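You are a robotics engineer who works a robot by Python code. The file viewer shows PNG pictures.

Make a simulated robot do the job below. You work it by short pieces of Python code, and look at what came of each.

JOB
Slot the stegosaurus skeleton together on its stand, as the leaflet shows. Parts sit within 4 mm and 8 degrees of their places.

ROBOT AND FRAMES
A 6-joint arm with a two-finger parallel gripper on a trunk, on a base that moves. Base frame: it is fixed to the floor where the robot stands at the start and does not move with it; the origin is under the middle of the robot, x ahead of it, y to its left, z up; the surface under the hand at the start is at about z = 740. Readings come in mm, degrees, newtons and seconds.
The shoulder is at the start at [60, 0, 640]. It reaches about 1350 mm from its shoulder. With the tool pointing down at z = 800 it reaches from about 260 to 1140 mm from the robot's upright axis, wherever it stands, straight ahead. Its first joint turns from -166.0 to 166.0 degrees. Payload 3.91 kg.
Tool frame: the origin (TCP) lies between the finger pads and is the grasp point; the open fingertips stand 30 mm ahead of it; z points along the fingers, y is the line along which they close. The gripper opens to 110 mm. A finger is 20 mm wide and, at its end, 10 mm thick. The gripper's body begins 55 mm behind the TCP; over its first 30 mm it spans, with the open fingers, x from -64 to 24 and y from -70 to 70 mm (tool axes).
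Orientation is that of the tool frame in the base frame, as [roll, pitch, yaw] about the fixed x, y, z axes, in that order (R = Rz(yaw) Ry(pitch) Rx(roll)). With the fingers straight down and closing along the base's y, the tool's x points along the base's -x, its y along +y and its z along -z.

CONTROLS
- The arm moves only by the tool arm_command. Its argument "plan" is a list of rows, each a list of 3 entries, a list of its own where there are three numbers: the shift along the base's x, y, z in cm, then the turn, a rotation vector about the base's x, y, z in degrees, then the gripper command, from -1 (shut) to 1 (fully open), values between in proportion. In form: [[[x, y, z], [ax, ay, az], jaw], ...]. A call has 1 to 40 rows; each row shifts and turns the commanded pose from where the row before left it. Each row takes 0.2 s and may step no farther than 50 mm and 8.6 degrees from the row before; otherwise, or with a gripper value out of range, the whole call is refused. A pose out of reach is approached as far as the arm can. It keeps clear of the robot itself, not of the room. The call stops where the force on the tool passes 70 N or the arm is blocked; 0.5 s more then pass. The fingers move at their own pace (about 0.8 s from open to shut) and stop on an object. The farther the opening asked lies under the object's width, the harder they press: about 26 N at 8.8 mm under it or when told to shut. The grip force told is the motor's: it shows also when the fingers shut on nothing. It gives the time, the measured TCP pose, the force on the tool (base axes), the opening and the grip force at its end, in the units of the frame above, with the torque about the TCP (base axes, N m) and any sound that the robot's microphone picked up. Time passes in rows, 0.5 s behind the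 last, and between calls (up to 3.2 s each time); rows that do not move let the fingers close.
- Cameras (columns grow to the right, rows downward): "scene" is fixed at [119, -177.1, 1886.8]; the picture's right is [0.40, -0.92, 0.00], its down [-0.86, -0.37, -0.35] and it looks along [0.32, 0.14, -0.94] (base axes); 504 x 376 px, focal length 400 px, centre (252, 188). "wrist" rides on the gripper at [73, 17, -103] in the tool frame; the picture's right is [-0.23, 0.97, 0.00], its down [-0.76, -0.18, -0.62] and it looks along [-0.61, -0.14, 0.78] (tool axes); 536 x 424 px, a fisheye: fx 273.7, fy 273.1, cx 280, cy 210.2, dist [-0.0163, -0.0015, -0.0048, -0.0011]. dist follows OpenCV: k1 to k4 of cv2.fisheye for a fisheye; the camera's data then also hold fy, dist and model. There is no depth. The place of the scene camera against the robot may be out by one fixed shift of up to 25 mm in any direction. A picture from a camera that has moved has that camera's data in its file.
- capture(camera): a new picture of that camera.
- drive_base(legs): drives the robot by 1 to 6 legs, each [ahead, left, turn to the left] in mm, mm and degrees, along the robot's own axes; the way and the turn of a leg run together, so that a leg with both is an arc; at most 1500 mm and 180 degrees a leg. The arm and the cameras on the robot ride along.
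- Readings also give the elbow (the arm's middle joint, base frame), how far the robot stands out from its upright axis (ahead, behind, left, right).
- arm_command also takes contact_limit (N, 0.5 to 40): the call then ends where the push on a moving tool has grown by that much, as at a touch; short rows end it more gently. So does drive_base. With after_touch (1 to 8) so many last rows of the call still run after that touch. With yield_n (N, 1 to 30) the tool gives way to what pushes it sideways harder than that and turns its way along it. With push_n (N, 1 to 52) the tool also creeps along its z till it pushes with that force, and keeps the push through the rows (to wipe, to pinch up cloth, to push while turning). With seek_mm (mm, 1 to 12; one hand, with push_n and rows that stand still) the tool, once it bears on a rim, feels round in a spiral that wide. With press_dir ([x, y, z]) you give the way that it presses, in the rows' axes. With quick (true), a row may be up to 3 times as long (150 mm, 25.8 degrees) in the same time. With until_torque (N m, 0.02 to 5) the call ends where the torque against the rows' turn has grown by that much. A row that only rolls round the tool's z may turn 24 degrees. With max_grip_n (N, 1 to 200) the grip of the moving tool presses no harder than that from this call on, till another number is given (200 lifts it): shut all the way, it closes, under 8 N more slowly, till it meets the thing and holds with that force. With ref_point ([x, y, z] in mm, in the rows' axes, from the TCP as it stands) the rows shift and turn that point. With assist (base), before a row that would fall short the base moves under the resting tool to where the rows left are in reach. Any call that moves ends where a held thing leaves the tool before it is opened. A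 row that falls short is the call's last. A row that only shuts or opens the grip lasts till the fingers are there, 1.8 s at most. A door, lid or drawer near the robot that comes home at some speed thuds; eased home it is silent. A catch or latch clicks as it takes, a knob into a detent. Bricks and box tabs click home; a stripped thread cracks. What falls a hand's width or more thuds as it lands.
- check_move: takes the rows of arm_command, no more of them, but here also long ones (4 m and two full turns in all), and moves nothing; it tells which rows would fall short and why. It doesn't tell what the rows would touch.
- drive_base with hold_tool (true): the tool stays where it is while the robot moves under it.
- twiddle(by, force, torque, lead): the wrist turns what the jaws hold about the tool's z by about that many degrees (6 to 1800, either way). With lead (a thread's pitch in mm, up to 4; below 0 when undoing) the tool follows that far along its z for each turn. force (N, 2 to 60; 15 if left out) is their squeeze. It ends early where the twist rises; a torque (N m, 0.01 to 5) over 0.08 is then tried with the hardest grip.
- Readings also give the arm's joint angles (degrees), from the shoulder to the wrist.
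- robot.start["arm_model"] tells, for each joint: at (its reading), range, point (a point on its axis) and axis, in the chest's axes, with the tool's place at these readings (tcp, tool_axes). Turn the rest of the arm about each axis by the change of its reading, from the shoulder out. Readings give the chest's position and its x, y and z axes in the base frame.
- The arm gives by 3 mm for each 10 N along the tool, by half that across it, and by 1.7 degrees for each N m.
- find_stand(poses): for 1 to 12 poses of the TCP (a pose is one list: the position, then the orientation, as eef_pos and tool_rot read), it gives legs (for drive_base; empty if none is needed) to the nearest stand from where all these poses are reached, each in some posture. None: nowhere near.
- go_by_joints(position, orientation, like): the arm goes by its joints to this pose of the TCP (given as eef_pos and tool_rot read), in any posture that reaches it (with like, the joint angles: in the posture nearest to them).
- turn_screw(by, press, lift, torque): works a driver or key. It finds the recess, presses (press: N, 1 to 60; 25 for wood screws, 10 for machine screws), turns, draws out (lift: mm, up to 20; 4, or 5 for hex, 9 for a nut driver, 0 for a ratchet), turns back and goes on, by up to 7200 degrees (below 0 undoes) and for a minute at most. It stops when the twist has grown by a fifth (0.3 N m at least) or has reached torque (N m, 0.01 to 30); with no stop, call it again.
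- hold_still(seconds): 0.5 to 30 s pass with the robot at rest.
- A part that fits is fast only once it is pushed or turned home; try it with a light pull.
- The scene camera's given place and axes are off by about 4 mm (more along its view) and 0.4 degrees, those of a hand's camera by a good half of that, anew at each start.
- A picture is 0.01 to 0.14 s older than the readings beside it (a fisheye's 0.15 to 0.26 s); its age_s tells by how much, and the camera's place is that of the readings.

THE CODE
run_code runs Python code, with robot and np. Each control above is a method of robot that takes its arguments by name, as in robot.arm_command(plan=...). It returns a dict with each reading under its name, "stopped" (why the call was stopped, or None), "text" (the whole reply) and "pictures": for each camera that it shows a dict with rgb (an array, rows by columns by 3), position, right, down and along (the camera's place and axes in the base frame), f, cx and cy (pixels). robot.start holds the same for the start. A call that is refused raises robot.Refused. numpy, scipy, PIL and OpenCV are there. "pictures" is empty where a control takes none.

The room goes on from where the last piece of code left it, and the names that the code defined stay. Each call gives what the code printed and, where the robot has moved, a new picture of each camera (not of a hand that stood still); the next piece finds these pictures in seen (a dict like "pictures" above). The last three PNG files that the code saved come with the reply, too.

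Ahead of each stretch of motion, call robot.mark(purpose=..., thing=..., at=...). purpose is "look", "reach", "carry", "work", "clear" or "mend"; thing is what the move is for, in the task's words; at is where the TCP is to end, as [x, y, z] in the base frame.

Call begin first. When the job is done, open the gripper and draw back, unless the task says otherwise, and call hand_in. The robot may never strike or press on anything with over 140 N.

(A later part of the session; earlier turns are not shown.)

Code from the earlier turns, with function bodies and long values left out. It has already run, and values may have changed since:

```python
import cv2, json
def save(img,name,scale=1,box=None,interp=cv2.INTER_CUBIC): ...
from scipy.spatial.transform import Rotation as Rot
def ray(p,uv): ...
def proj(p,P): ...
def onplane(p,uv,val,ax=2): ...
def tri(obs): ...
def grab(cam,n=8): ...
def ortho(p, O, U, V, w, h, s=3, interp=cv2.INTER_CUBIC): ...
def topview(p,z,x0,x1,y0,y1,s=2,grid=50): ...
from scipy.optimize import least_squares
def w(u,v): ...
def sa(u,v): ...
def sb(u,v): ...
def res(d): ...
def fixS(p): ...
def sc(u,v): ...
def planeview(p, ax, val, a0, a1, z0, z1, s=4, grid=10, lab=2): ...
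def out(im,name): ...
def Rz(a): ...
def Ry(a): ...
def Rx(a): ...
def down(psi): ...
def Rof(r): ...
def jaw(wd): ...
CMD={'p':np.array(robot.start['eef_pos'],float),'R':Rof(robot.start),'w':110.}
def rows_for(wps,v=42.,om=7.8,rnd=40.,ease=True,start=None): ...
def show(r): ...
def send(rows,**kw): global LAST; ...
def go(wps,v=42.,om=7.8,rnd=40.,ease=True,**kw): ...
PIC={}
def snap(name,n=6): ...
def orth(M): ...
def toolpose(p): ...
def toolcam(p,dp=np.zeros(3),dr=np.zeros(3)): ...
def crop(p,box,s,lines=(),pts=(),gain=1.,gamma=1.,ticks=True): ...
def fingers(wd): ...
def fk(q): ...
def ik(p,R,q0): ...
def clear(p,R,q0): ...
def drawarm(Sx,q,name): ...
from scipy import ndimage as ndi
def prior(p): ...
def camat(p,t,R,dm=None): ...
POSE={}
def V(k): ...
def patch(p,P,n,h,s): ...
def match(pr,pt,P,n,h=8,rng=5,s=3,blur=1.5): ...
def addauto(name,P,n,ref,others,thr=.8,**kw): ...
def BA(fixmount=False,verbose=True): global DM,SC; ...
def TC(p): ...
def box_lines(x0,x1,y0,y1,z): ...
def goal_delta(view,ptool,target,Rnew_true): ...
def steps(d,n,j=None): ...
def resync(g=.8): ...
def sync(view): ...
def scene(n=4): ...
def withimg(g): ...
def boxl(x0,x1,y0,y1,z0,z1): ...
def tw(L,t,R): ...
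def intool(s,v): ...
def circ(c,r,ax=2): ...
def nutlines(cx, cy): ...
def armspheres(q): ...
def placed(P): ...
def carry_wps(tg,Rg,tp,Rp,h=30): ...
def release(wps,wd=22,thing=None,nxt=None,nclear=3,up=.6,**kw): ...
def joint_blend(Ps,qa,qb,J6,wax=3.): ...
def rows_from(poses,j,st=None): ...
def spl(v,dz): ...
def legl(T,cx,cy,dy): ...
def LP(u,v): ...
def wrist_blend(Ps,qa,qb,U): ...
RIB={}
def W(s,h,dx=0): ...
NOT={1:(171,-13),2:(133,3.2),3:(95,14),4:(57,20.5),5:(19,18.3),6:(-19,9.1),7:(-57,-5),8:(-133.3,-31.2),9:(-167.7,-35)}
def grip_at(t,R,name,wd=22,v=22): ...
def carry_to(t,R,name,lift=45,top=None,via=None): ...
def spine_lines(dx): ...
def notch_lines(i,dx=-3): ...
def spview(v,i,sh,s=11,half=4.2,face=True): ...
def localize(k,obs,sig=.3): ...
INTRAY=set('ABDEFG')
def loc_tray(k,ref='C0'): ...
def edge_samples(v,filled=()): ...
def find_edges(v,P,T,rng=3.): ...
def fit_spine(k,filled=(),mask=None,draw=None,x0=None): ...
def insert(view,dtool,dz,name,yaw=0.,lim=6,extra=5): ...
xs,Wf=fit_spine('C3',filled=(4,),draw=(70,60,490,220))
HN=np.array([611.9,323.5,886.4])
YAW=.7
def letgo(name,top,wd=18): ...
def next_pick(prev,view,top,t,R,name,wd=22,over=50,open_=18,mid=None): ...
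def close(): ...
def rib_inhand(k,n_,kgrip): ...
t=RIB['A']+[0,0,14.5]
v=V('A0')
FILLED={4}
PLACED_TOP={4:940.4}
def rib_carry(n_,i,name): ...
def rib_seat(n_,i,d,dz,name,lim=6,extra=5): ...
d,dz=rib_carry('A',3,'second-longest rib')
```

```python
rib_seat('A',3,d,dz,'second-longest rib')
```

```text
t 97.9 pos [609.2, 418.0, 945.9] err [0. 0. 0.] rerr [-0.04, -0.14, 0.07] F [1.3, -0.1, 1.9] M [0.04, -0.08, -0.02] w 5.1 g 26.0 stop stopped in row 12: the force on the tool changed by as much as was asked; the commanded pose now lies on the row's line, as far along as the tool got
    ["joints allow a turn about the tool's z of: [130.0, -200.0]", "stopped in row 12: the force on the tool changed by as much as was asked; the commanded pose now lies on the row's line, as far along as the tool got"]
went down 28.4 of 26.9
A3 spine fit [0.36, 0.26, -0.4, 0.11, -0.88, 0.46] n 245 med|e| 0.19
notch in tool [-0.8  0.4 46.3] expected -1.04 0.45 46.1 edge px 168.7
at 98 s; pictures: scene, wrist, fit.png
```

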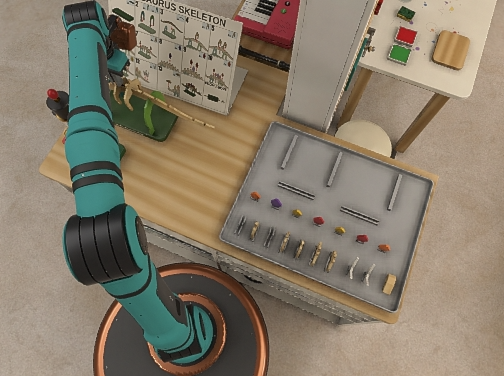

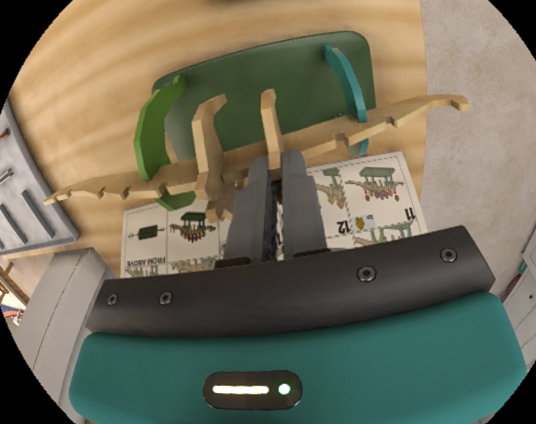

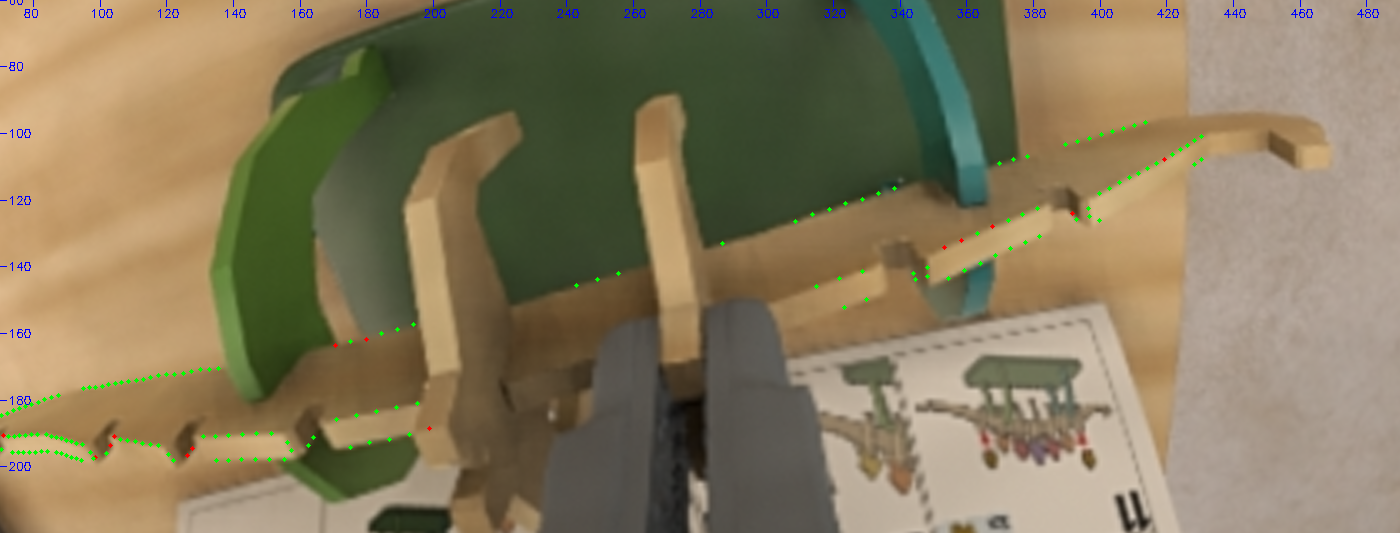

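```python
def rib_fetch(prev,prevname,n_,name):
    t=RIB[n_]+[0,0,15];top=max(z for j,z in PLACED_TOP.items())+30+14
    r=next_pick(prevname,prev+'3',top,t,down(0),name,over=55)
    assert r['stopped'] is None
    e=np.array(r['eef_pos'])-t
    if np.abs(e).max()>1.6:
        print('trim',e);send(steps(-e*.8,1));CMD['p']=t.copy()
rib_fetch('A','second-longest rib','F','second-longest rib')
d,dz=rib_carry('F',5,'second-longest rib')
```

```text
t 98.4 pos [608.5, 416.9, 945.9] err [-1.2 -1.4 -0.5] rerr [-0.13, 0.04, 0.01] F [0.5, -1.2, 0.0] M [-0.02, -0.02, -0.01] w 18.4 g 0.0 stop None
    ["joints allow a turn about the tool's z of: [130.0, -200.0]"]
t 104.7 pos [402.6, -279.2, 845.9] err [-1.1 -0.9  1.1] rerr [0.0, -0.0, 0.0] F [0.1, 0.3, -0.4] M [-0.01, 0.0, 0.0] w 22.7 g 0.1 stop None
    ["joints allow a turn about the tool's z of: [210.0, -130.0]"]
t 105.2 pos [403.0, -278.7, 845.8] err [-0.7 -0.4  1. ] rerr [0.0, -0.0, 0.0] F [0.0, 0.0, 0.6] M [-0.01, -0.02, -0.01] w 5.3 g 26.4 stop None
    ['mean force: [0.05, 0.29, -0.04]', "joints allow a turn about the tool's z of: [210.0, -130.0]"]
None
t 110.6 pos [611.2, 342.3, 979.5] err [-0.5 -0.2  0.8] rerr [0.1, 0.1, -0.1] F [0.1, 0.6, -0.2] M [0.03, -0.03, -0.02] w 5.3 g 26.3 stop None
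    ["joints allow a turn about the tool's z of: [140.0, -200.0]"]
F2 spine fit [-0.67, 0.33, 0.24, 0.04, -0.36, 0.02] n 258 med|e| 0.15
notch [ 0.8 -0.2 74.8] inhand [-0.8  0.4 16.1] 168.8 -3.05 -> d [ 3.8 -0.7] dz 25.2
at 111 s; pictures: scene, wrist, fit.png
```

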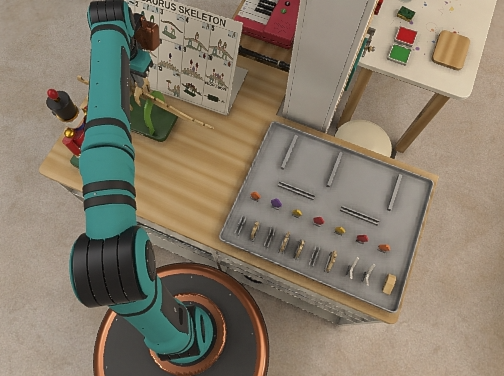

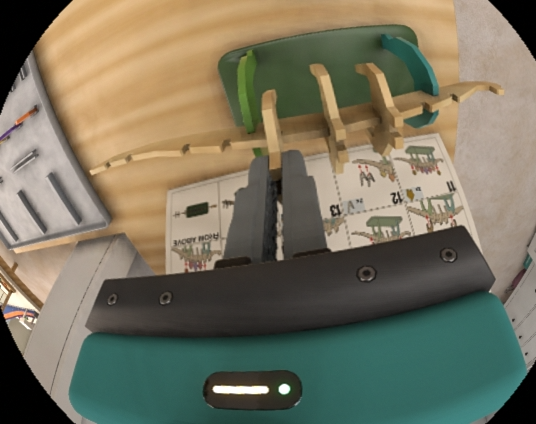

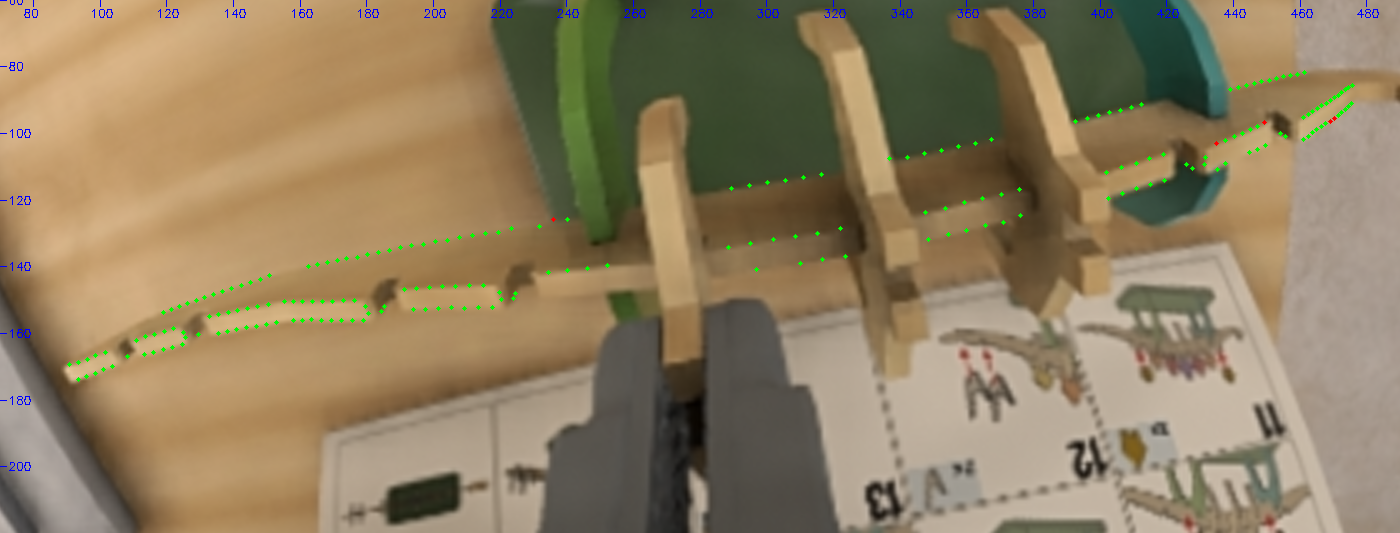

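```python
def vedges(k,v0=70,v1=210):
    # profile along the held part's mid line (tool plane y=0.4)
    p=TC(PIC[k]);vs=np.arange(v0,v1,.25);us=np.interp(vs,[80,100,150,168,200],[265.5,264.3,273.3,274.3,279])
    pr=0
    for a in(-1.5,0,1.5): pr=pr+cv2.remap(np.log(p['f32'].astype(np.float32)+25),(us+a)[None].astype(np.float32),(vs-.2*a)[None].astype(np.float32),cv2.INTER_CUBIC)[0]/3
    G=ndi.gaussian_filter1d(np.linalg.norm(pr[8:]-pr[:-8],axis=1),1.5);vv=vs[4:-4];o=[]
    for i in range(1,len(G)-1):
        if G[i]>G[i-1] and G[i]>=G[i+1] and G[i]>.09: o.append((round(float(vv[i]+.125*(G[i-1]-G[i+1])/(G[i-1]-2*G[i]+G[i+1])),2),round(float(G[i]),2)))
    return o
for k in['C2','A2','A3','F1','F2']: print(k,vedges(k))
out(np.concatenate([crop(V(k),(250,80,295,210),7,gamma=.8) for k in['A1','A2','F1','F2']],1),'a.png')
print(V('F1')['t'],PIC['F1']['tcp'],toolpose(PIC['F1'])[0])
out(crop(V('F1'),(60,0,536,260),3,[box_lines(RIB[n_][0]-11.1,RIB[n_][0]+11.1,RIB[n_][1]-3,RIB[n_][1]+3,RIB[n_][2]) for n_ in 'BDEG']),'b.png')
```

```text
C2 [(80.04, 0.74), (83.12, 0.17), (99.06, 0.43), (150.39, 0.33), (167.08, 0.65), (173.1, 0.13), (177.75, 0.93), (180.66, 0.17), (185.72, 0.16), (188.77, 0.23), (201.31, 1.23)]
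A2 [(89.72, 0.76), (108.36, 0.27), (151.22, 0.18), (168.69, 0.83), (180.27, 1.01), (182.55, 0.25), (185.5, 0.09), (187.68, 0.12), (189.62, 0.16), (191.82, 0.11), (200.81, 0.55), (203.96, 0.79)]
A3 [(89.8, 0.74), (108.32, 0.31), (151.28, 0.18), (168.68, 0.85), (180.0, 1.01), (182.6, 0.39), (201.05, 0.56), (203.99, 0.96)]
F1 [(85.28, 0.09), (90.15, 0.25), (92.31, 0.14), (109.1, 0.4), (151.71, 0.39), (168.32, 0.91), (174.33, 0.25), (178.91, 0.9), (184.27, 0.17), (186.98, 0.18), (190.25, 0.33), (193.99, 0.83), (203.0, 0.33)]
F2 [(91.15, 0.61), (109.26, 0.33), (151.83, 0.3), (168.71, 0.96), (180.39, 0.95), (182.64, 0.25), (186.93, 0.19), (190.79, 0.23), (194.14, 0.58), (201.11, 0.68)]
[ 402.9 -278.7  845.9] [ 403.  -278.7  845.8] [ 402.7 -278.7  846.2]
at 111 s; pictures: a.png, b.png
```

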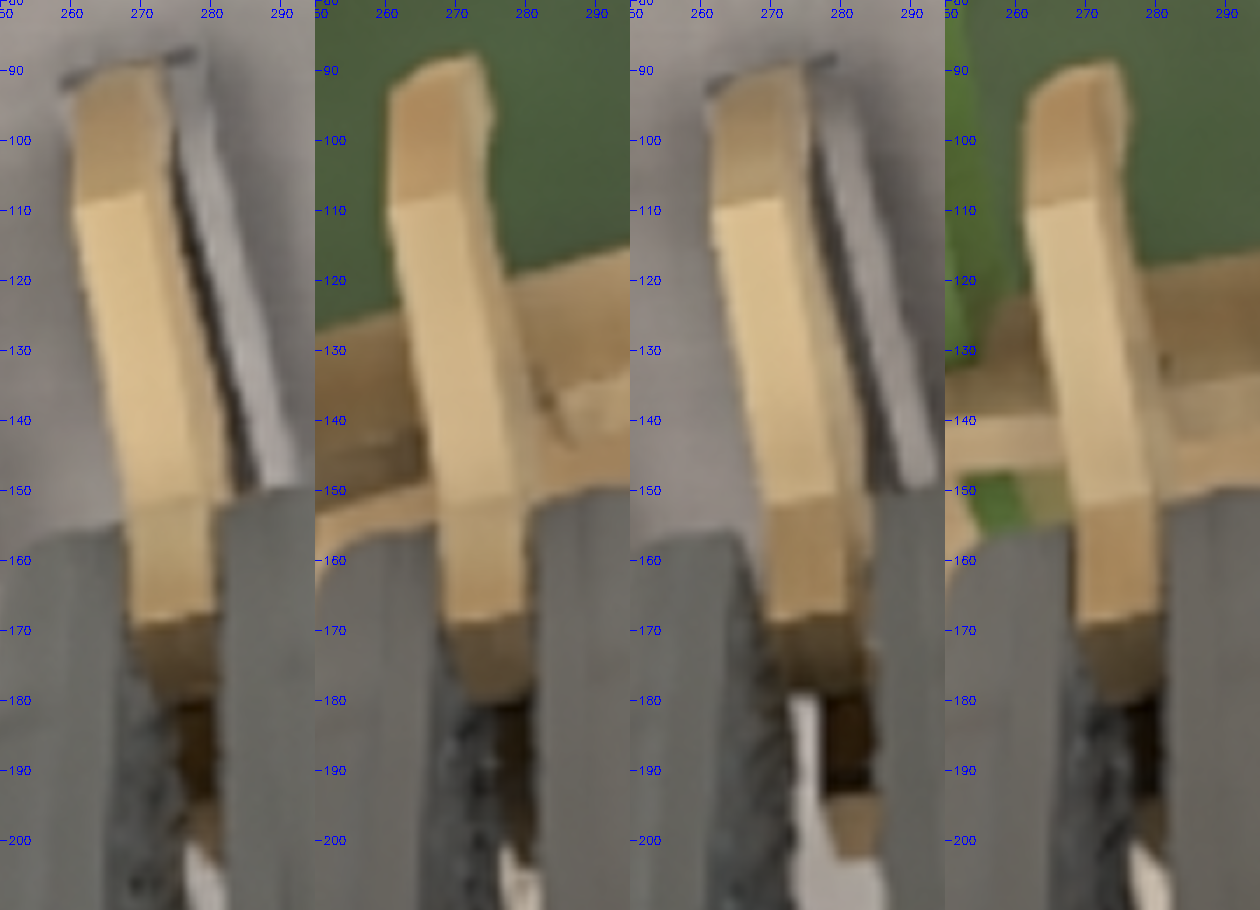

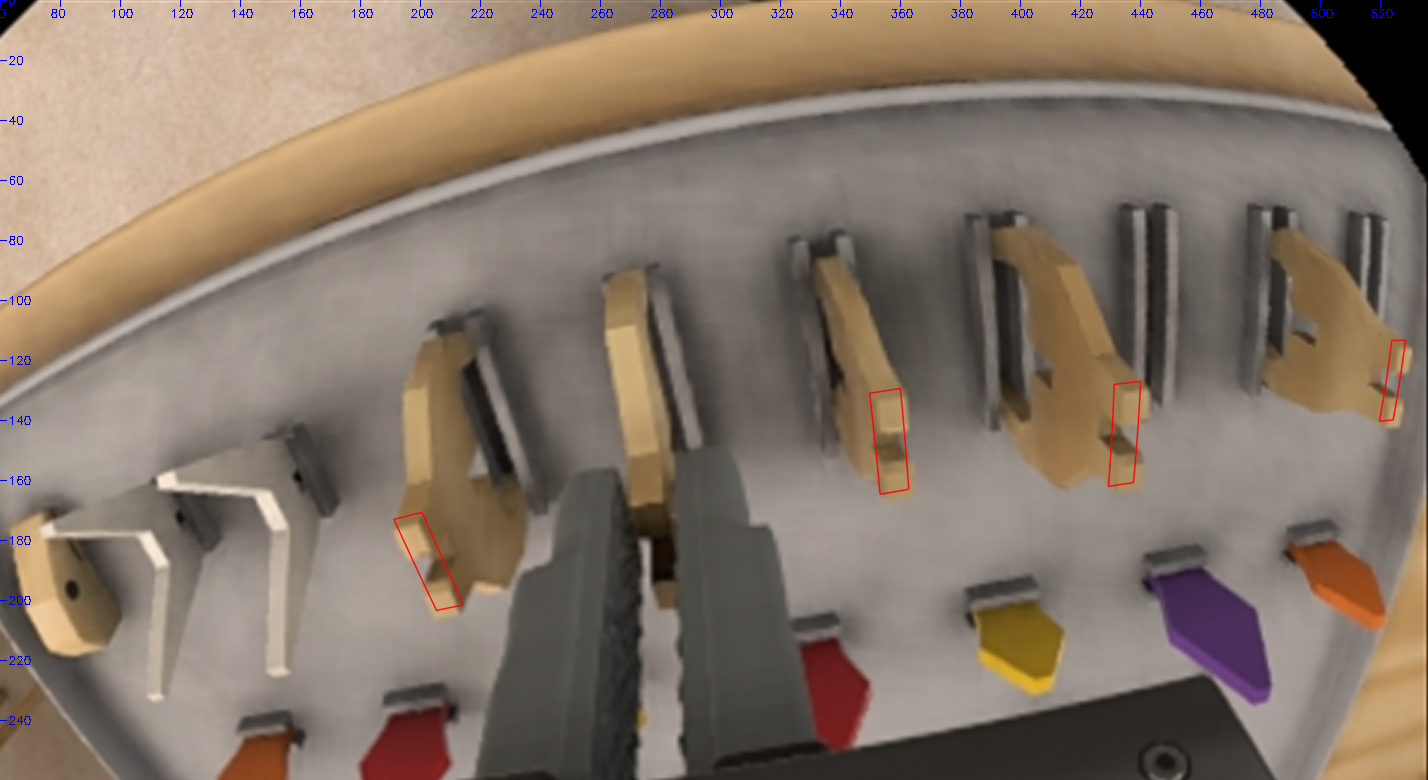

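```python
def loc_edges(k,Pm,Tm,mask=None,rngs=(2.5,1.6,1.3),draw=None):
    t0,R0_=prior(PIC[k]);x=np.zeros(6)
    cam=lambda x: camat(PIC[k],t0+x[:3],Rot.from_rotvec(x[3:],degrees=True).as_matrix()@R0_)
    for rng in rngs:
        uv,n,ok=find_edges(cam(x),Pm,Tm,rng);ok&=~((uv[:,0]>215)&(uv[:,0]<330)&(uv[:,1]>140))
        if mask: ok&=~mask(uv)
        if ok.sum()<8: return None
        def f(x):
            e=((proj(cam(x),Pm[ok])-uv[ok])*n[ok]).sum(1)/.5
            return np.r_[e/(1+e**2)**.35*.7,x[:3]/.8,x[3:]/.12]
        x=least_squares(f,x).x
    POSE[k]=(cam(x)['t'],cam(x)['R']);e=((proj(cam(x),Pm[ok])-uv[ok])*n[ok]).sum(1)
    return x.round(2).tolist(),int(ok.sum()),round(float(np.median(np.abs(e))),2)
def prong_edges(names):
    P=[];T=[]
    for n_ in names:
        c=RIB[n_]
        for sg in(-1,1):
            for a in(6,8,10):
                for b in(-3,3): P.append(c+[sg*a,b,0]);T.append([1,0,0])
            for b in(-1.8,0,1.8): P.append(c+[sg*11.05,b,0]);T.append([0,1,0])
    return np.array(P),np.array(T,float)
def loc_tray(k):
    return loc_edges(k,*prong_edges(INTRAY)) if INTRAY else None
for k,n_,S_ in[('C1','C','ABDEFG'),('A1','A','BDEFG'),('F1','F','BDEG')]:
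    print(k,loc_edges(k,*prong_edges(S_)));print(rib_inhand(k[0]+'2',n_,k))
rib_seat('F',5,np.array([2.7,-.7]),26.4,'second-longest rib')
```

```text
C1 ([-0.76, 0.42, -1.43, 0.02, -0.01, 0.04], 104, 0.17)
(array([-0.1, -1.1, 13. ]), np.float64(167.11359056085348), np.float64(10.084906196479835))
A1 ([1.1, 0.21, -0.96, 0.09, -0.02, 0.05], 51, 0.19)
(array([ 2. , -0.9, 12.8]), np.float64(168.74041026830673), np.float64(9.323330945910918))
F1 ([-0.13, 0.76, -0.99, 0.0, 0.0, 0.0], 17, 0.2)
(array([-1. , -0.4, 15.2]), np.float64(168.75813673436642), np.float64(7.998099137876977))
t 112.5 pos [607.9, 340.5, 964.3] err [0. 0. 0.] rerr [0.0, 0.03, 0.01] F [0.4, -0.6, 0.6] M [-0.01, 0.04, 0.0] w 5.3 g 26.2 stop stopped in row 7: the force on the tool changed by as much as was asked; the commanded pose now lies on the row's line, as far along as the tool got
    ["joints allow a turn about the tool's z of: [140.0, -200.0]", "stopped in row 7: the force on the tool changed by as much as was asked; the commanded pose now lies on the row's line, as far along as the tool got"]
went down 15.5 of 26.4
F3 spine fit [-0.86, -1.2, -0.52, 0.03, 0.6, -0.19] n 249 med|e| 0.2
notch in tool [-3.1  0.7 60.2] expected -2.49 0.45 48.7 edge px 168.7
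at 113 s; pictures: scene, wrist, fit.png
```

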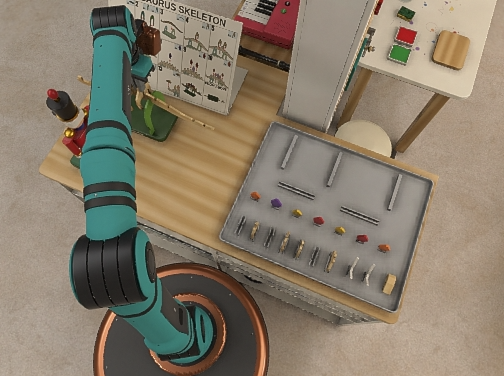

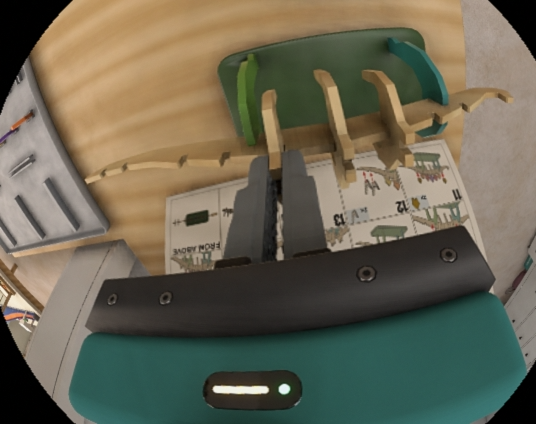

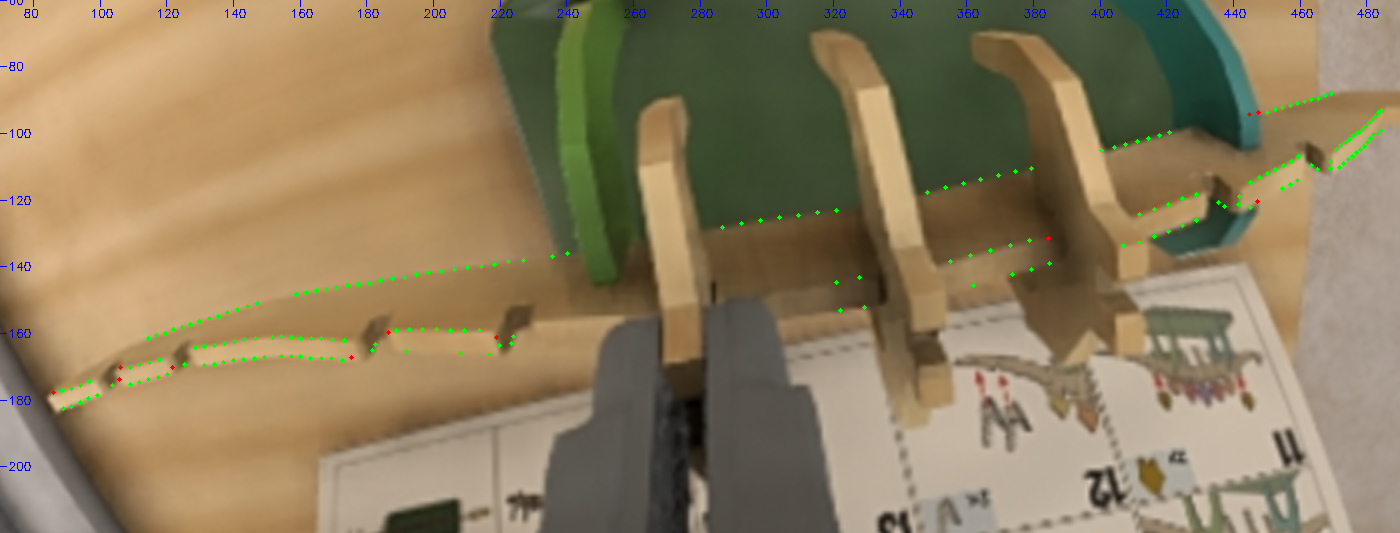

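```python
sync('F3')
r=send(steps([1.3,.4,.2],1)+steps([0,0,-16],7),contact_limit=6)
snap('F3',4);POSE.pop('F3',None);xs,Wf=fit_spine('F3',filled=FILLED,draw=(70,60,490,220));v=V('F3')
print('notch in tool',(v['R'].T@(Wf(*NOT[5])-v['t'])).round(2),vedges('F3'))
```

```text
t 113.9 pos [608.4, 340.9, 964.2] err [0. 0. 0.] rerr [-0.01, -0.02, 0.06] F [-0.9, -0.5, 2.0] M [0.01, 0.02, -0.03] w 5.3 g 26.1 stop stopped in row 4: the force on the tool changed by as much as was asked; the commanded pose now lies on the row's line, as far along as the tool got
    ["joints allow a turn about the tool's z of: [140.0, -200.0]", "stopped in row 4: the force on the tool changed by as much as was asked; the commanded pose now lies on the row's line, as far along as the tool got"]
F3 spine fit [-0.53, -0.39, -0.31, -0.12, 0.85, -0.4] n 239 med|e| 0.23
notch in tool [-2.7  0.9 60.1] [(91.15, 0.64), (109.25, 0.33), (151.89, 0.28), (168.73, 1.04), (179.63, 0.77), (182.37, 0.29), (187.09, 0.21), (190.27, 0.34), (194.29, 0.57), (201.72, 0.7)]
at 114 s; pictures: scene, wrist, fit.png
```

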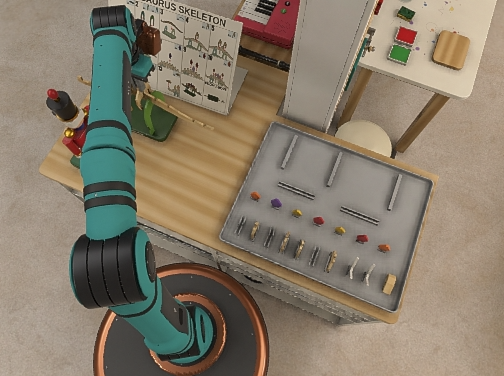

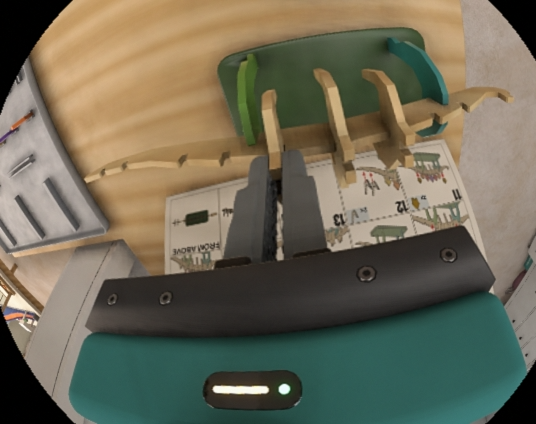

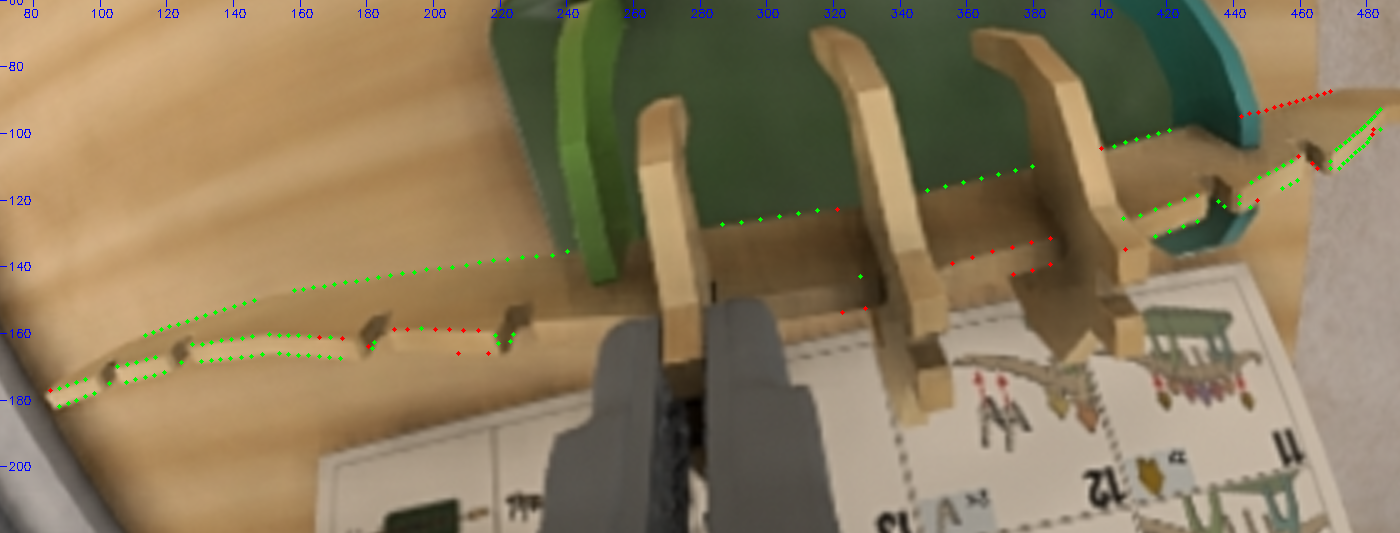

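```python
import inspect
def fit_spine(k,filled=(),mask=None,draw=None,x0=None,cmask=True,quiet=False):
    v=V(k);Pm,Tm=edge_samples(v,filled);x=np.zeros(6) if x0 is None else np.array(x0,float);c=np.array([0,57,0.])
    def X(x,P): return (P-c)@(Rot.from_rotvec(x[3:],degrees=True).as_matrix()@Rz(YAW)).T+Rz(YAW)@c+HN+x[:3]
    for it,rng in enumerate((3.,2.,1.5,1.5)):
        uv,n,ok=find_edges(v,X(x,Pm),Tm,rng)
        if cmask: ok&=~((uv[:,0]>256)&(uv[:,0]<286)&(uv[:,1]>60))
        ok&=~((uv[:,0]>228)&(uv[:,0]<322)&(uv[:,1]>146))
        if mask: ok&=~mask(uv)
        def f(x):
            e=((proj(v,X(x,Pm[ok]))-uv[ok])*n[ok]).sum(1)/.5
            return np.r_[e/(1+e**2)**.35*.6,x[:3]/[2,2,1.],x[3:]/[.5,1.5,.5]]
        x=least_squares(f,x).x
    e=((proj(v,X(x,Pm[ok]))-uv[ok])*n[ok]).sum(1)
    if not quiet: print(k,'spine fit',x.round(2).tolist(),'n',ok.sum(),'med|e|',np.median(np.abs(e)).round(2))
    if draw:
        b=draw;s=1400/(b[2]-b[0]);im=crop(v,b,s)
        for (u,w_),ee in zip(uv[ok],e): cv2.circle(im,(int((u-b[0])*s),int((w_-b[1])*s)),2,(0,255,0) if abs(ee)<.6 else (255,0,0),-1)
        out(im,'fit.png')
    return x,(lambda s,h,dx=0: X(x,np.array([[dx,s,h]],float))[0])
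for k,i in[('C2',4),('C3',4),('A2',3),('A3',3),('F2',5),('F3',5)]:
    xs,Wf=fit_spine(k,filled=FILLED);v=V(k);print('   ',(v['R'].T@(Wf(*NOT[i])-v['t'])).round(2))
out(np.concatenate([crop(V(k),(255,110,305,175),9,gamma=.8) for k in['A3','F2','F3']],1),'a.png')
```

```text
C2 spine fit [0.13, -0.09, 0.29, 0.3, -0.3, 0.12] n 266 med|e| 0.15
    [ 0.6 -0.4 75.1]
C3 spine fit [-0.27, -0.08, 0.26, 0.2, -0.1, 0.02] n 257 med|e| 0.12
    [-0.5  0.4 46.6]
A2 spine fit [0.21, 0.61, 1.16, 0.23, -0.29, 0.04] n 236 med|e| 0.14
    [ 1.2  0.2 72.6]
A3 spine fit [0.08, 0.07, 0.02, 0.29, -1.31, 0.52] n 235 med|e| 0.16
    [-0.4  0.2 45.8]
F2 spine fit [-0.67, 0.32, 0.23, 0.03, -0.46, 0.01] n 257 med|e| 0.15
    [ 0.8 -0.2 74.9]
F3 spine fit [-0.28, -0.85, -0.57, 0.52, 2.06, -0.01] n 249 med|e| 0.18
    [-3.6  0.2 60.8]
at 114 s; pictures: a.png
```

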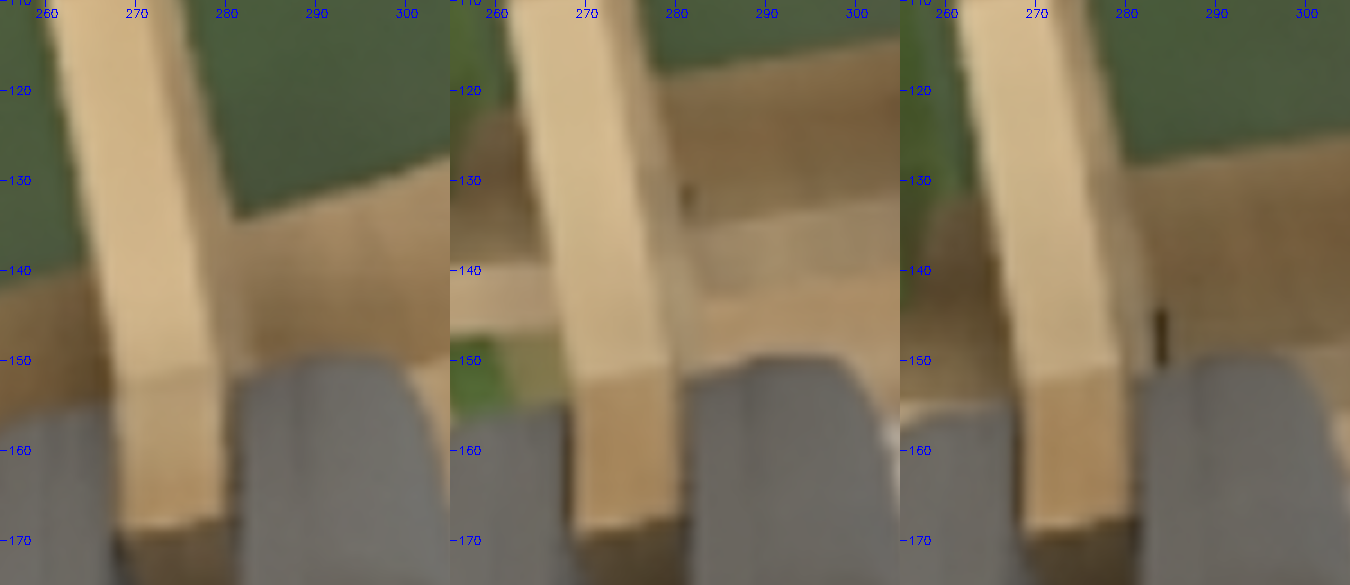

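```python
sync('F3');robot.mark(purpose='mend',thing='second-longest rib',at=[610,341.5,953])
r=send(steps([0,0,2.5],1)+steps([1.6,.4,0],1)+steps([0,0,-19],8),contact_limit=6)
snap('F4',4);xs,Wf=fit_spine('F4',filled=FILLED,draw=(70,60,490,220));v=V('F4')
print('notch in tool',(v['R'].T@(Wf(*NOT[5])-v['t'])).round(2),vedges('F4'))
```

```text
t 116.8 pos [610.4, 340.9, 952.2] err [0. 0. 0.] rerr [-0.02, -0.03, 0.03] F [-1.0, 0.2, 2.4] M [0.02, 0.07, 0.0] w 5.3 g 26.0 stop stopped in row 10: the force on the tool changed by as much as was asked; the commanded pose now lies on the row's line, as far along as the tool got
    ["joints allow a turn about the tool's z of: [140.0, -200.0]", "stopped in row 10: the force on the tool changed by as much as was asked; the commanded pose now lies on the row's line, as far along as the tool got"]
F4 spine fit [0.37, -1.01, 0.14, 0.34, -0.04, 0.25] n 253 med|e| 0.18
notch in tool [-1.4  0.5 47.6] [(91.2, 0.62), (109.24, 0.33), (151.75, 0.28), (168.72, 1.0), (180.07, 0.82), (182.51, 0.25), (187.11, 0.2), (190.35, 0.34), (194.13, 0.61), (201.04, 0.42), (204.07, 0.39), (208.27, 0.3)]
at 117 s; pictures: scene, wrist, fit.png
```

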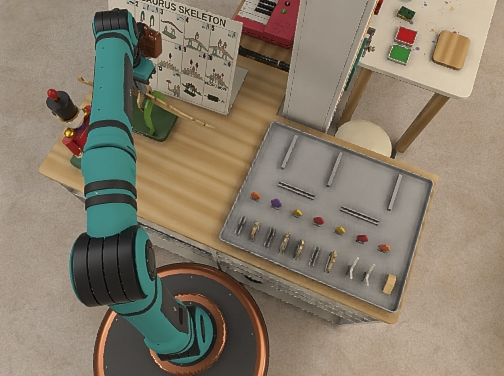

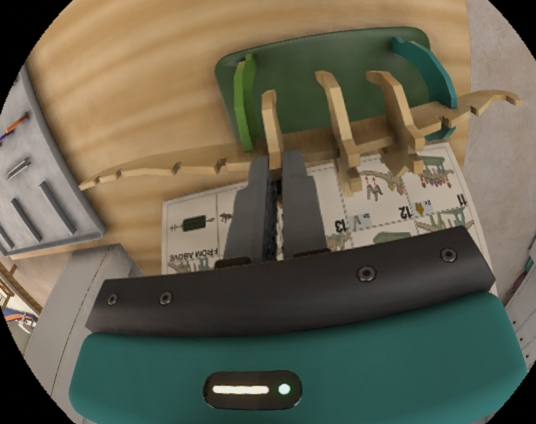

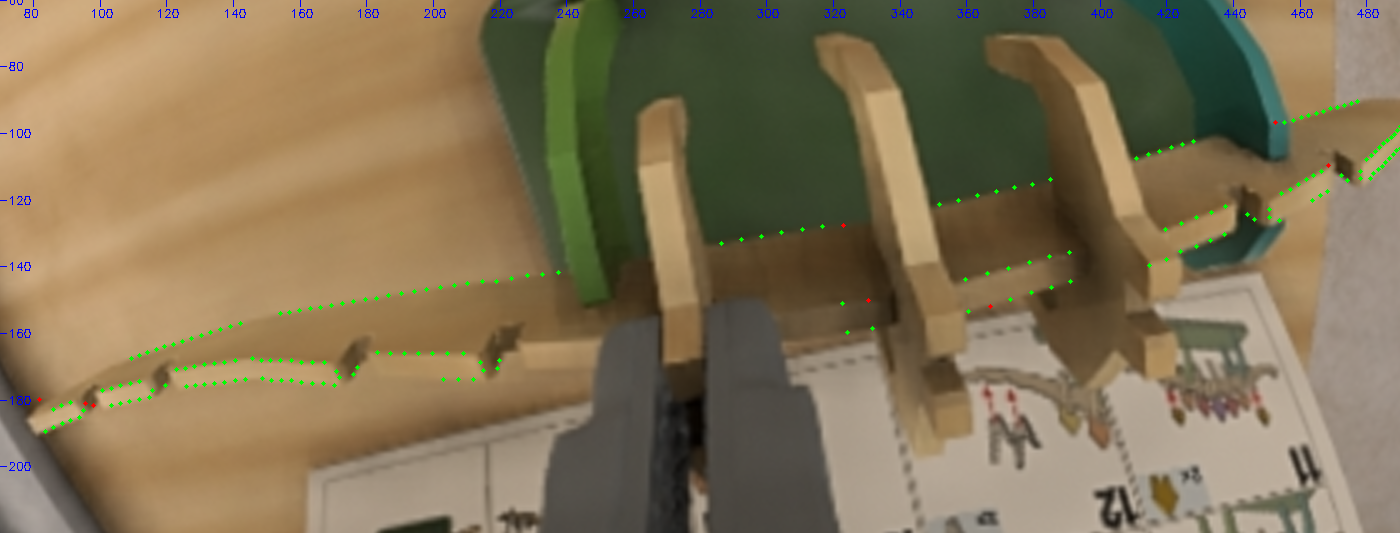

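```python
PIC['F3']=PIC['F4'];POSE.pop('F3',None)
def rib_carry(n_,i,name):
    r=send(steps([0,0,0],1,-1));assert 4<r['width']<8,'no grip'
    INTRAY.discard(n_);snap(n_+'1',3);t_pr=prior(PIC[n_+'1'])[0];print(loc_tray(n_+'1'))
    foot=CMD['p'][2]-746
    ahead=[RIB[m][2] for m in INTRAY if RIB[m][1]>RIB[n_][1]]
    lift=max([812]+ahead)+12-746 if (ahead or RIB[n_][1]<-80) else 60
    tn=W(*NOT[i]);over=[z for j,z in PLACED_TOP.items() if j>i]+[W(*NOT[j])[2]+10 for j in NOT if j>=i]+[901 if i<6 else 0]
    top=max(max(over)+foot+20,tn[2]+47+25+25)
    r=carry_to(tn+[0,0,47.5+25],down(YAW),name,lift=lift,top=top)
    assert r['stopped'] is None
    snap(n_+'2');xs,Wf=fit_spine(n_+'2',filled=FILLED,draw=(70,60,490,220));v=V(n_+'2')
    nt=v['R'].T@(Wf(*NOT[i])-v['t']);est,vv,x=rib_inhand(n_+'2',n_,n_+'1')
    dep=est[2]-.4 if (n_+'1') in POSE else est[2]-1.0
    xe=onplane(TC(PIC[n_+'2']),[(274.3,vv)],dep)[0][0]-10.2;xp=t_pr[0]-RIB[n_][0]-.5
    xc=.7*xe+.3*xp;d=np.array([nt[0]-xc,nt[1]-.4]);dz=nt[2]-(dep+33.5)
    print('notch',nt.round(2),'inhand',est.round(2),'px',round(vv,1),'xe',round(xe,2),'xp',round(xp,2),'-> d',d.round(2),'dz',round(dz,1),vedges(n_+'2')[:4])
    return d,dz
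rib_fetch('F','second-longest rib','D','third-longest rib')
d,dz=rib_carry('D',2,'third-longest rib')
```

```text
t 117.3 pos [610.5, 340.7, 952.7] err [-0.5 -0.1  0.5] rerr [0.16, -0.45, 0.1] F [0.1, -0.8, 0.2] M [-0.02, -0.01, -0.02] w 18.4 g 0.1 stop None
    ["joints allow a turn about the tool's z of: [140.0, -200.0]"]
t 122.5 pos [402.7, -185.3, 834.3] err [-1.   1.3  0.7] rerr [-0.0, -0.1, 0.0] F [0.2, 0.7, 0.2] M [0.0, -0.02, 0.01] w 22.1 g 0.1 stop None
    ["joints allow a turn about the tool's z of: [200.0, -140.0]"]
t 123.2 pos [402.8, -185.6, 833.8] err [-0.9  1.   0.2] rerr [-0.1, 0.0, 0.0] F [-0.1, -1.2, 1.1] M [-0.14, 0.02, 0.01] w 5.3 g 25.7 stop None
    ['mean force: [-0.01, -0.17, 0.59]', "joints allow a turn about the tool's z of: [200.0, -140.0]"]
([-0.51, -0.09, -1.57, 0.07, -0.0, -0.01], 52, 0.16)
t 129.1 pos [610.1, 456.1, 962.5] err [-0.2 -0.4  0.4] rerr [-0.2, -0.2, -0.2] F [0.1, 0.1, -0.4] M [0.0, 0.0, 0.0] w 5.3 g 26.2 stop None
    ["joints allow a turn about the tool's z of: [130.0, -210.0]"]
D2 spine fit [0.83, -1.09, 0.02, 0.51, -0.49, 0.32] n 207 med|e| 0.17
notch [ 0.2 -1.2 72.3] inhand [-0.6 -0.8 13.9] px 166.3 xe 0.08 xp -0.57 -> d [ 0.3 -1.6] dz 25.3 [(98.89, 1.04), (115.4, 0.21), (149.47, 0.2), (166.46, 0.73)]
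at 129 s; pictures: scene, wrist, fit.png
```

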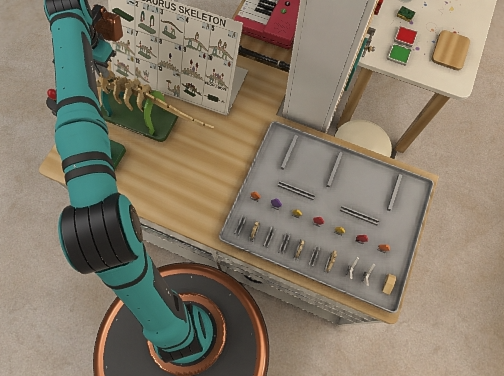

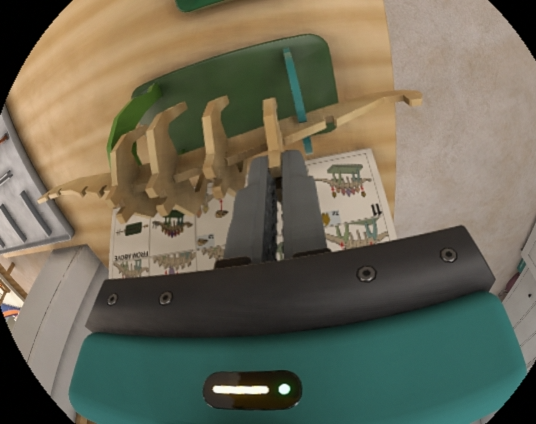

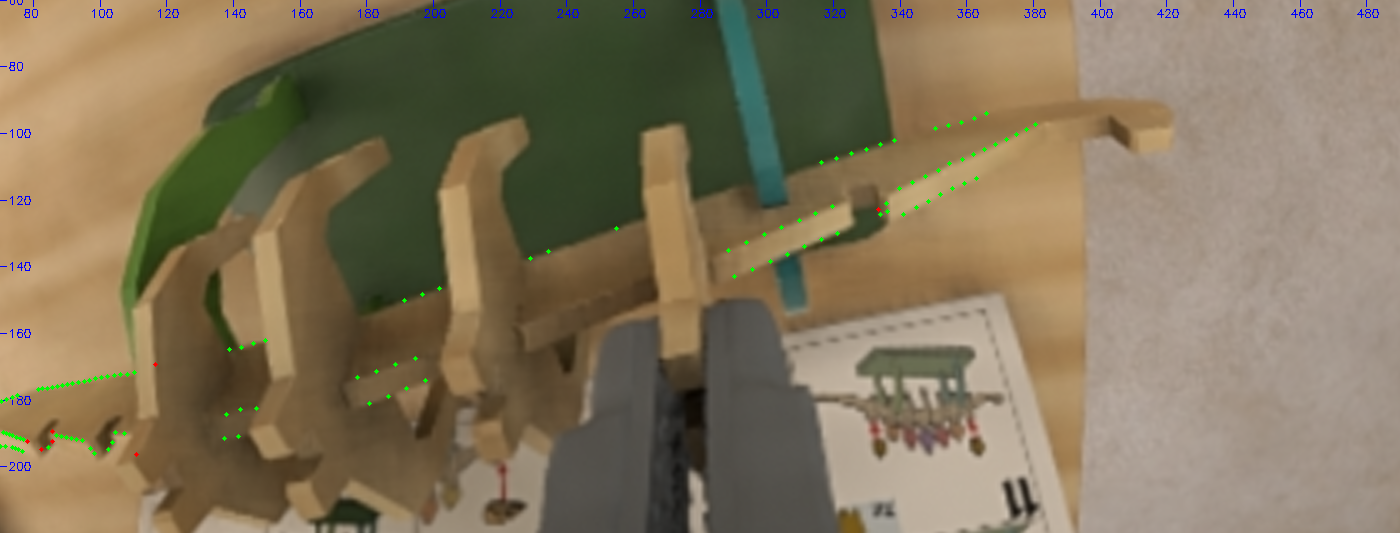

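```python
rib_seat('D',2,d+[-.2,.2],dz,'third-longest rib',lim=7)
```

```text
t 132.1 pos [610.2, 456.6, 935.9] err [0. 0. 0.] rerr [-0.01, 0.15, 0.01] F [-0.6, -0.7, 3.1] M [0.0, 0.03, 0.03] w 5.3 g 26.2 stop stopped in row 11: the force on the tool changed by as much as was asked; the commanded pose now lies on the row's line, as far along as the tool got
    ["joints allow a turn about the tool's z of: [130.0, -210.0]", "stopped in row 11: the force on the tool changed by as much as was asked; the commanded pose now lies on the row's line, as far along as the tool got"]
went down 26.7 of 25.3
D3 spine fit [0.72, 0.31, -0.34, 0.23, -0.29, 0.17] n 192 med|e| 0.17
notch in tool [ 0.1  0.3 46.9] expected -0.42 0.45 47.4 edge px 166.3
at 132 s; pictures: scene, wrist, fit.png
```

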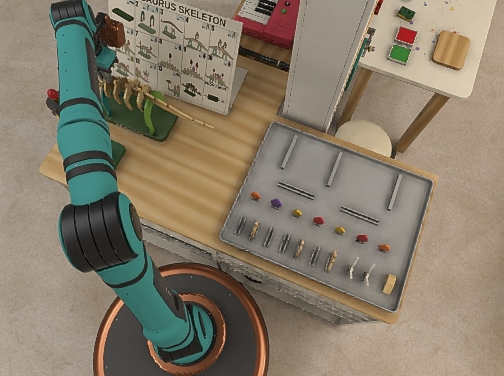

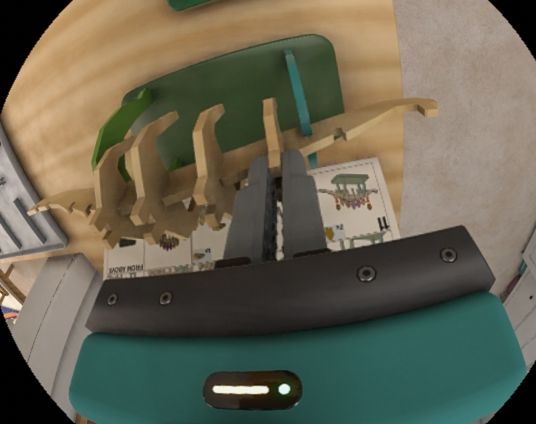

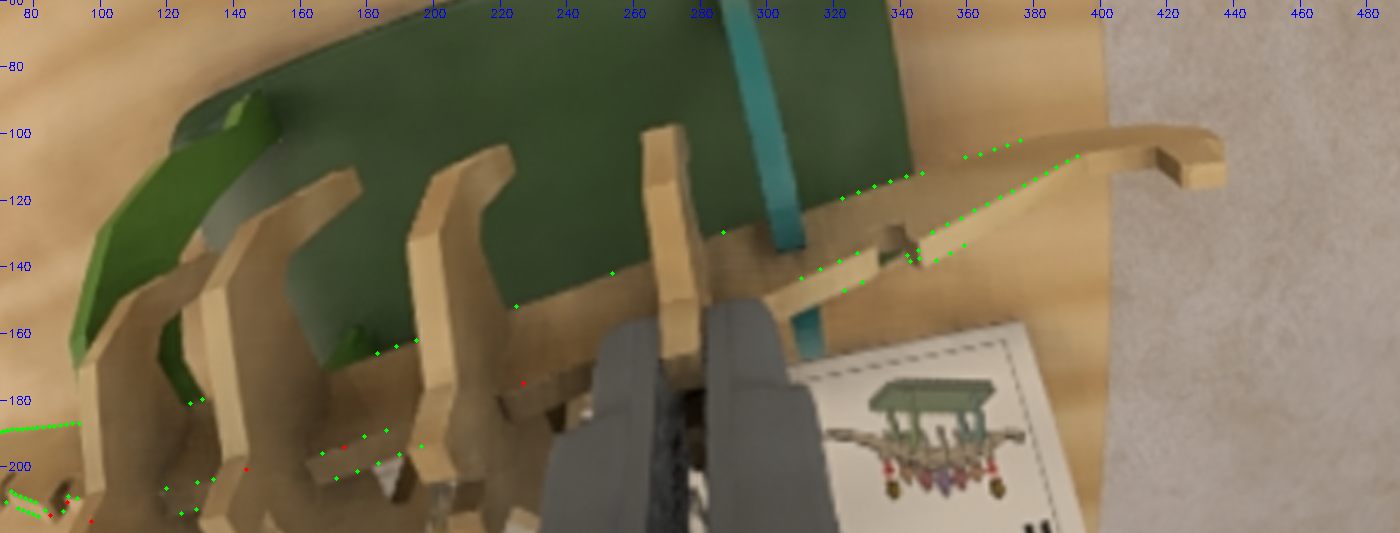

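```python
rib_fetch('D','third-longest rib','G','third-longest rib')
d,dz=rib_carry('G',6,'third-longest rib')
```

```text
t 132.8 pos [608.8, 455.6, 936.4] err [-1.9 -1.1 -0.1] rerr [-0.01, 0.01, -0.02] F [-0.2, 0.4, -0.2] M [0.0, 0.03, 0.0] w 18.6 g 0.0 stop None
    ["joints allow a turn about the tool's z of: [130.0, -210.0]"]
t 139.2 pos [402.9, -323.8, 832.8] err [-0.7 -0.2 -1.2] rerr [0.0, 0.0, 0.0] F [0.0, -0.4, -0.6] M [0.03, 0.0, -0.02] w 22.0 g 0.0 stop None
    ["joints allow a turn about the tool's z of: [210.0, -120.0]"]
t 139.8 pos [403.2, -323.8, 832.9] err [-0.4 -0.2 -1.1] rerr [-0.1, 0.0, -0.1] F [-0.6, -0.6, 1.0] M [-0.08, 0.02, -0.03] w 5.6 g 26.2 stop None
    ['mean force: [-0.18, -0.46, 0.16]', "joints allow a turn about the tool's z of: [210.0, -120.0]"]
([-0.86, -0.89, -0.86, -0.04, 0.01, 0.03], 18, 0.19)
t 145.3 pos [609.4, 304.1, 970.0] err [-2.7 -0.4  2. ] rerr [0.2, 0.0, -0.3] F [0.7, -0.2, 0.3] M [0.03, 0.0, 0.01] w 5.5 g 26.2 stop None
    ["joints allow a turn about the tool's z of: [140.0, -200.0]"]
G2 spine fit [0.19, -1.21, 0.23, 0.35, -0.36, 0.05] n 213 med|e| 0.15
notch [-2.  -1.8 74.9] inhand [-0.8  0.6 13.5] px 168.8 xe -1.08 xp -0.45 -> d [-1.1 -2.2] dz 28.2 [(100.51, 0.67), (117.11, 0.24), (151.83, 0.24), (166.37, 0.13)]
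at 145 s; pictures: scene, wrist, fit.png
```

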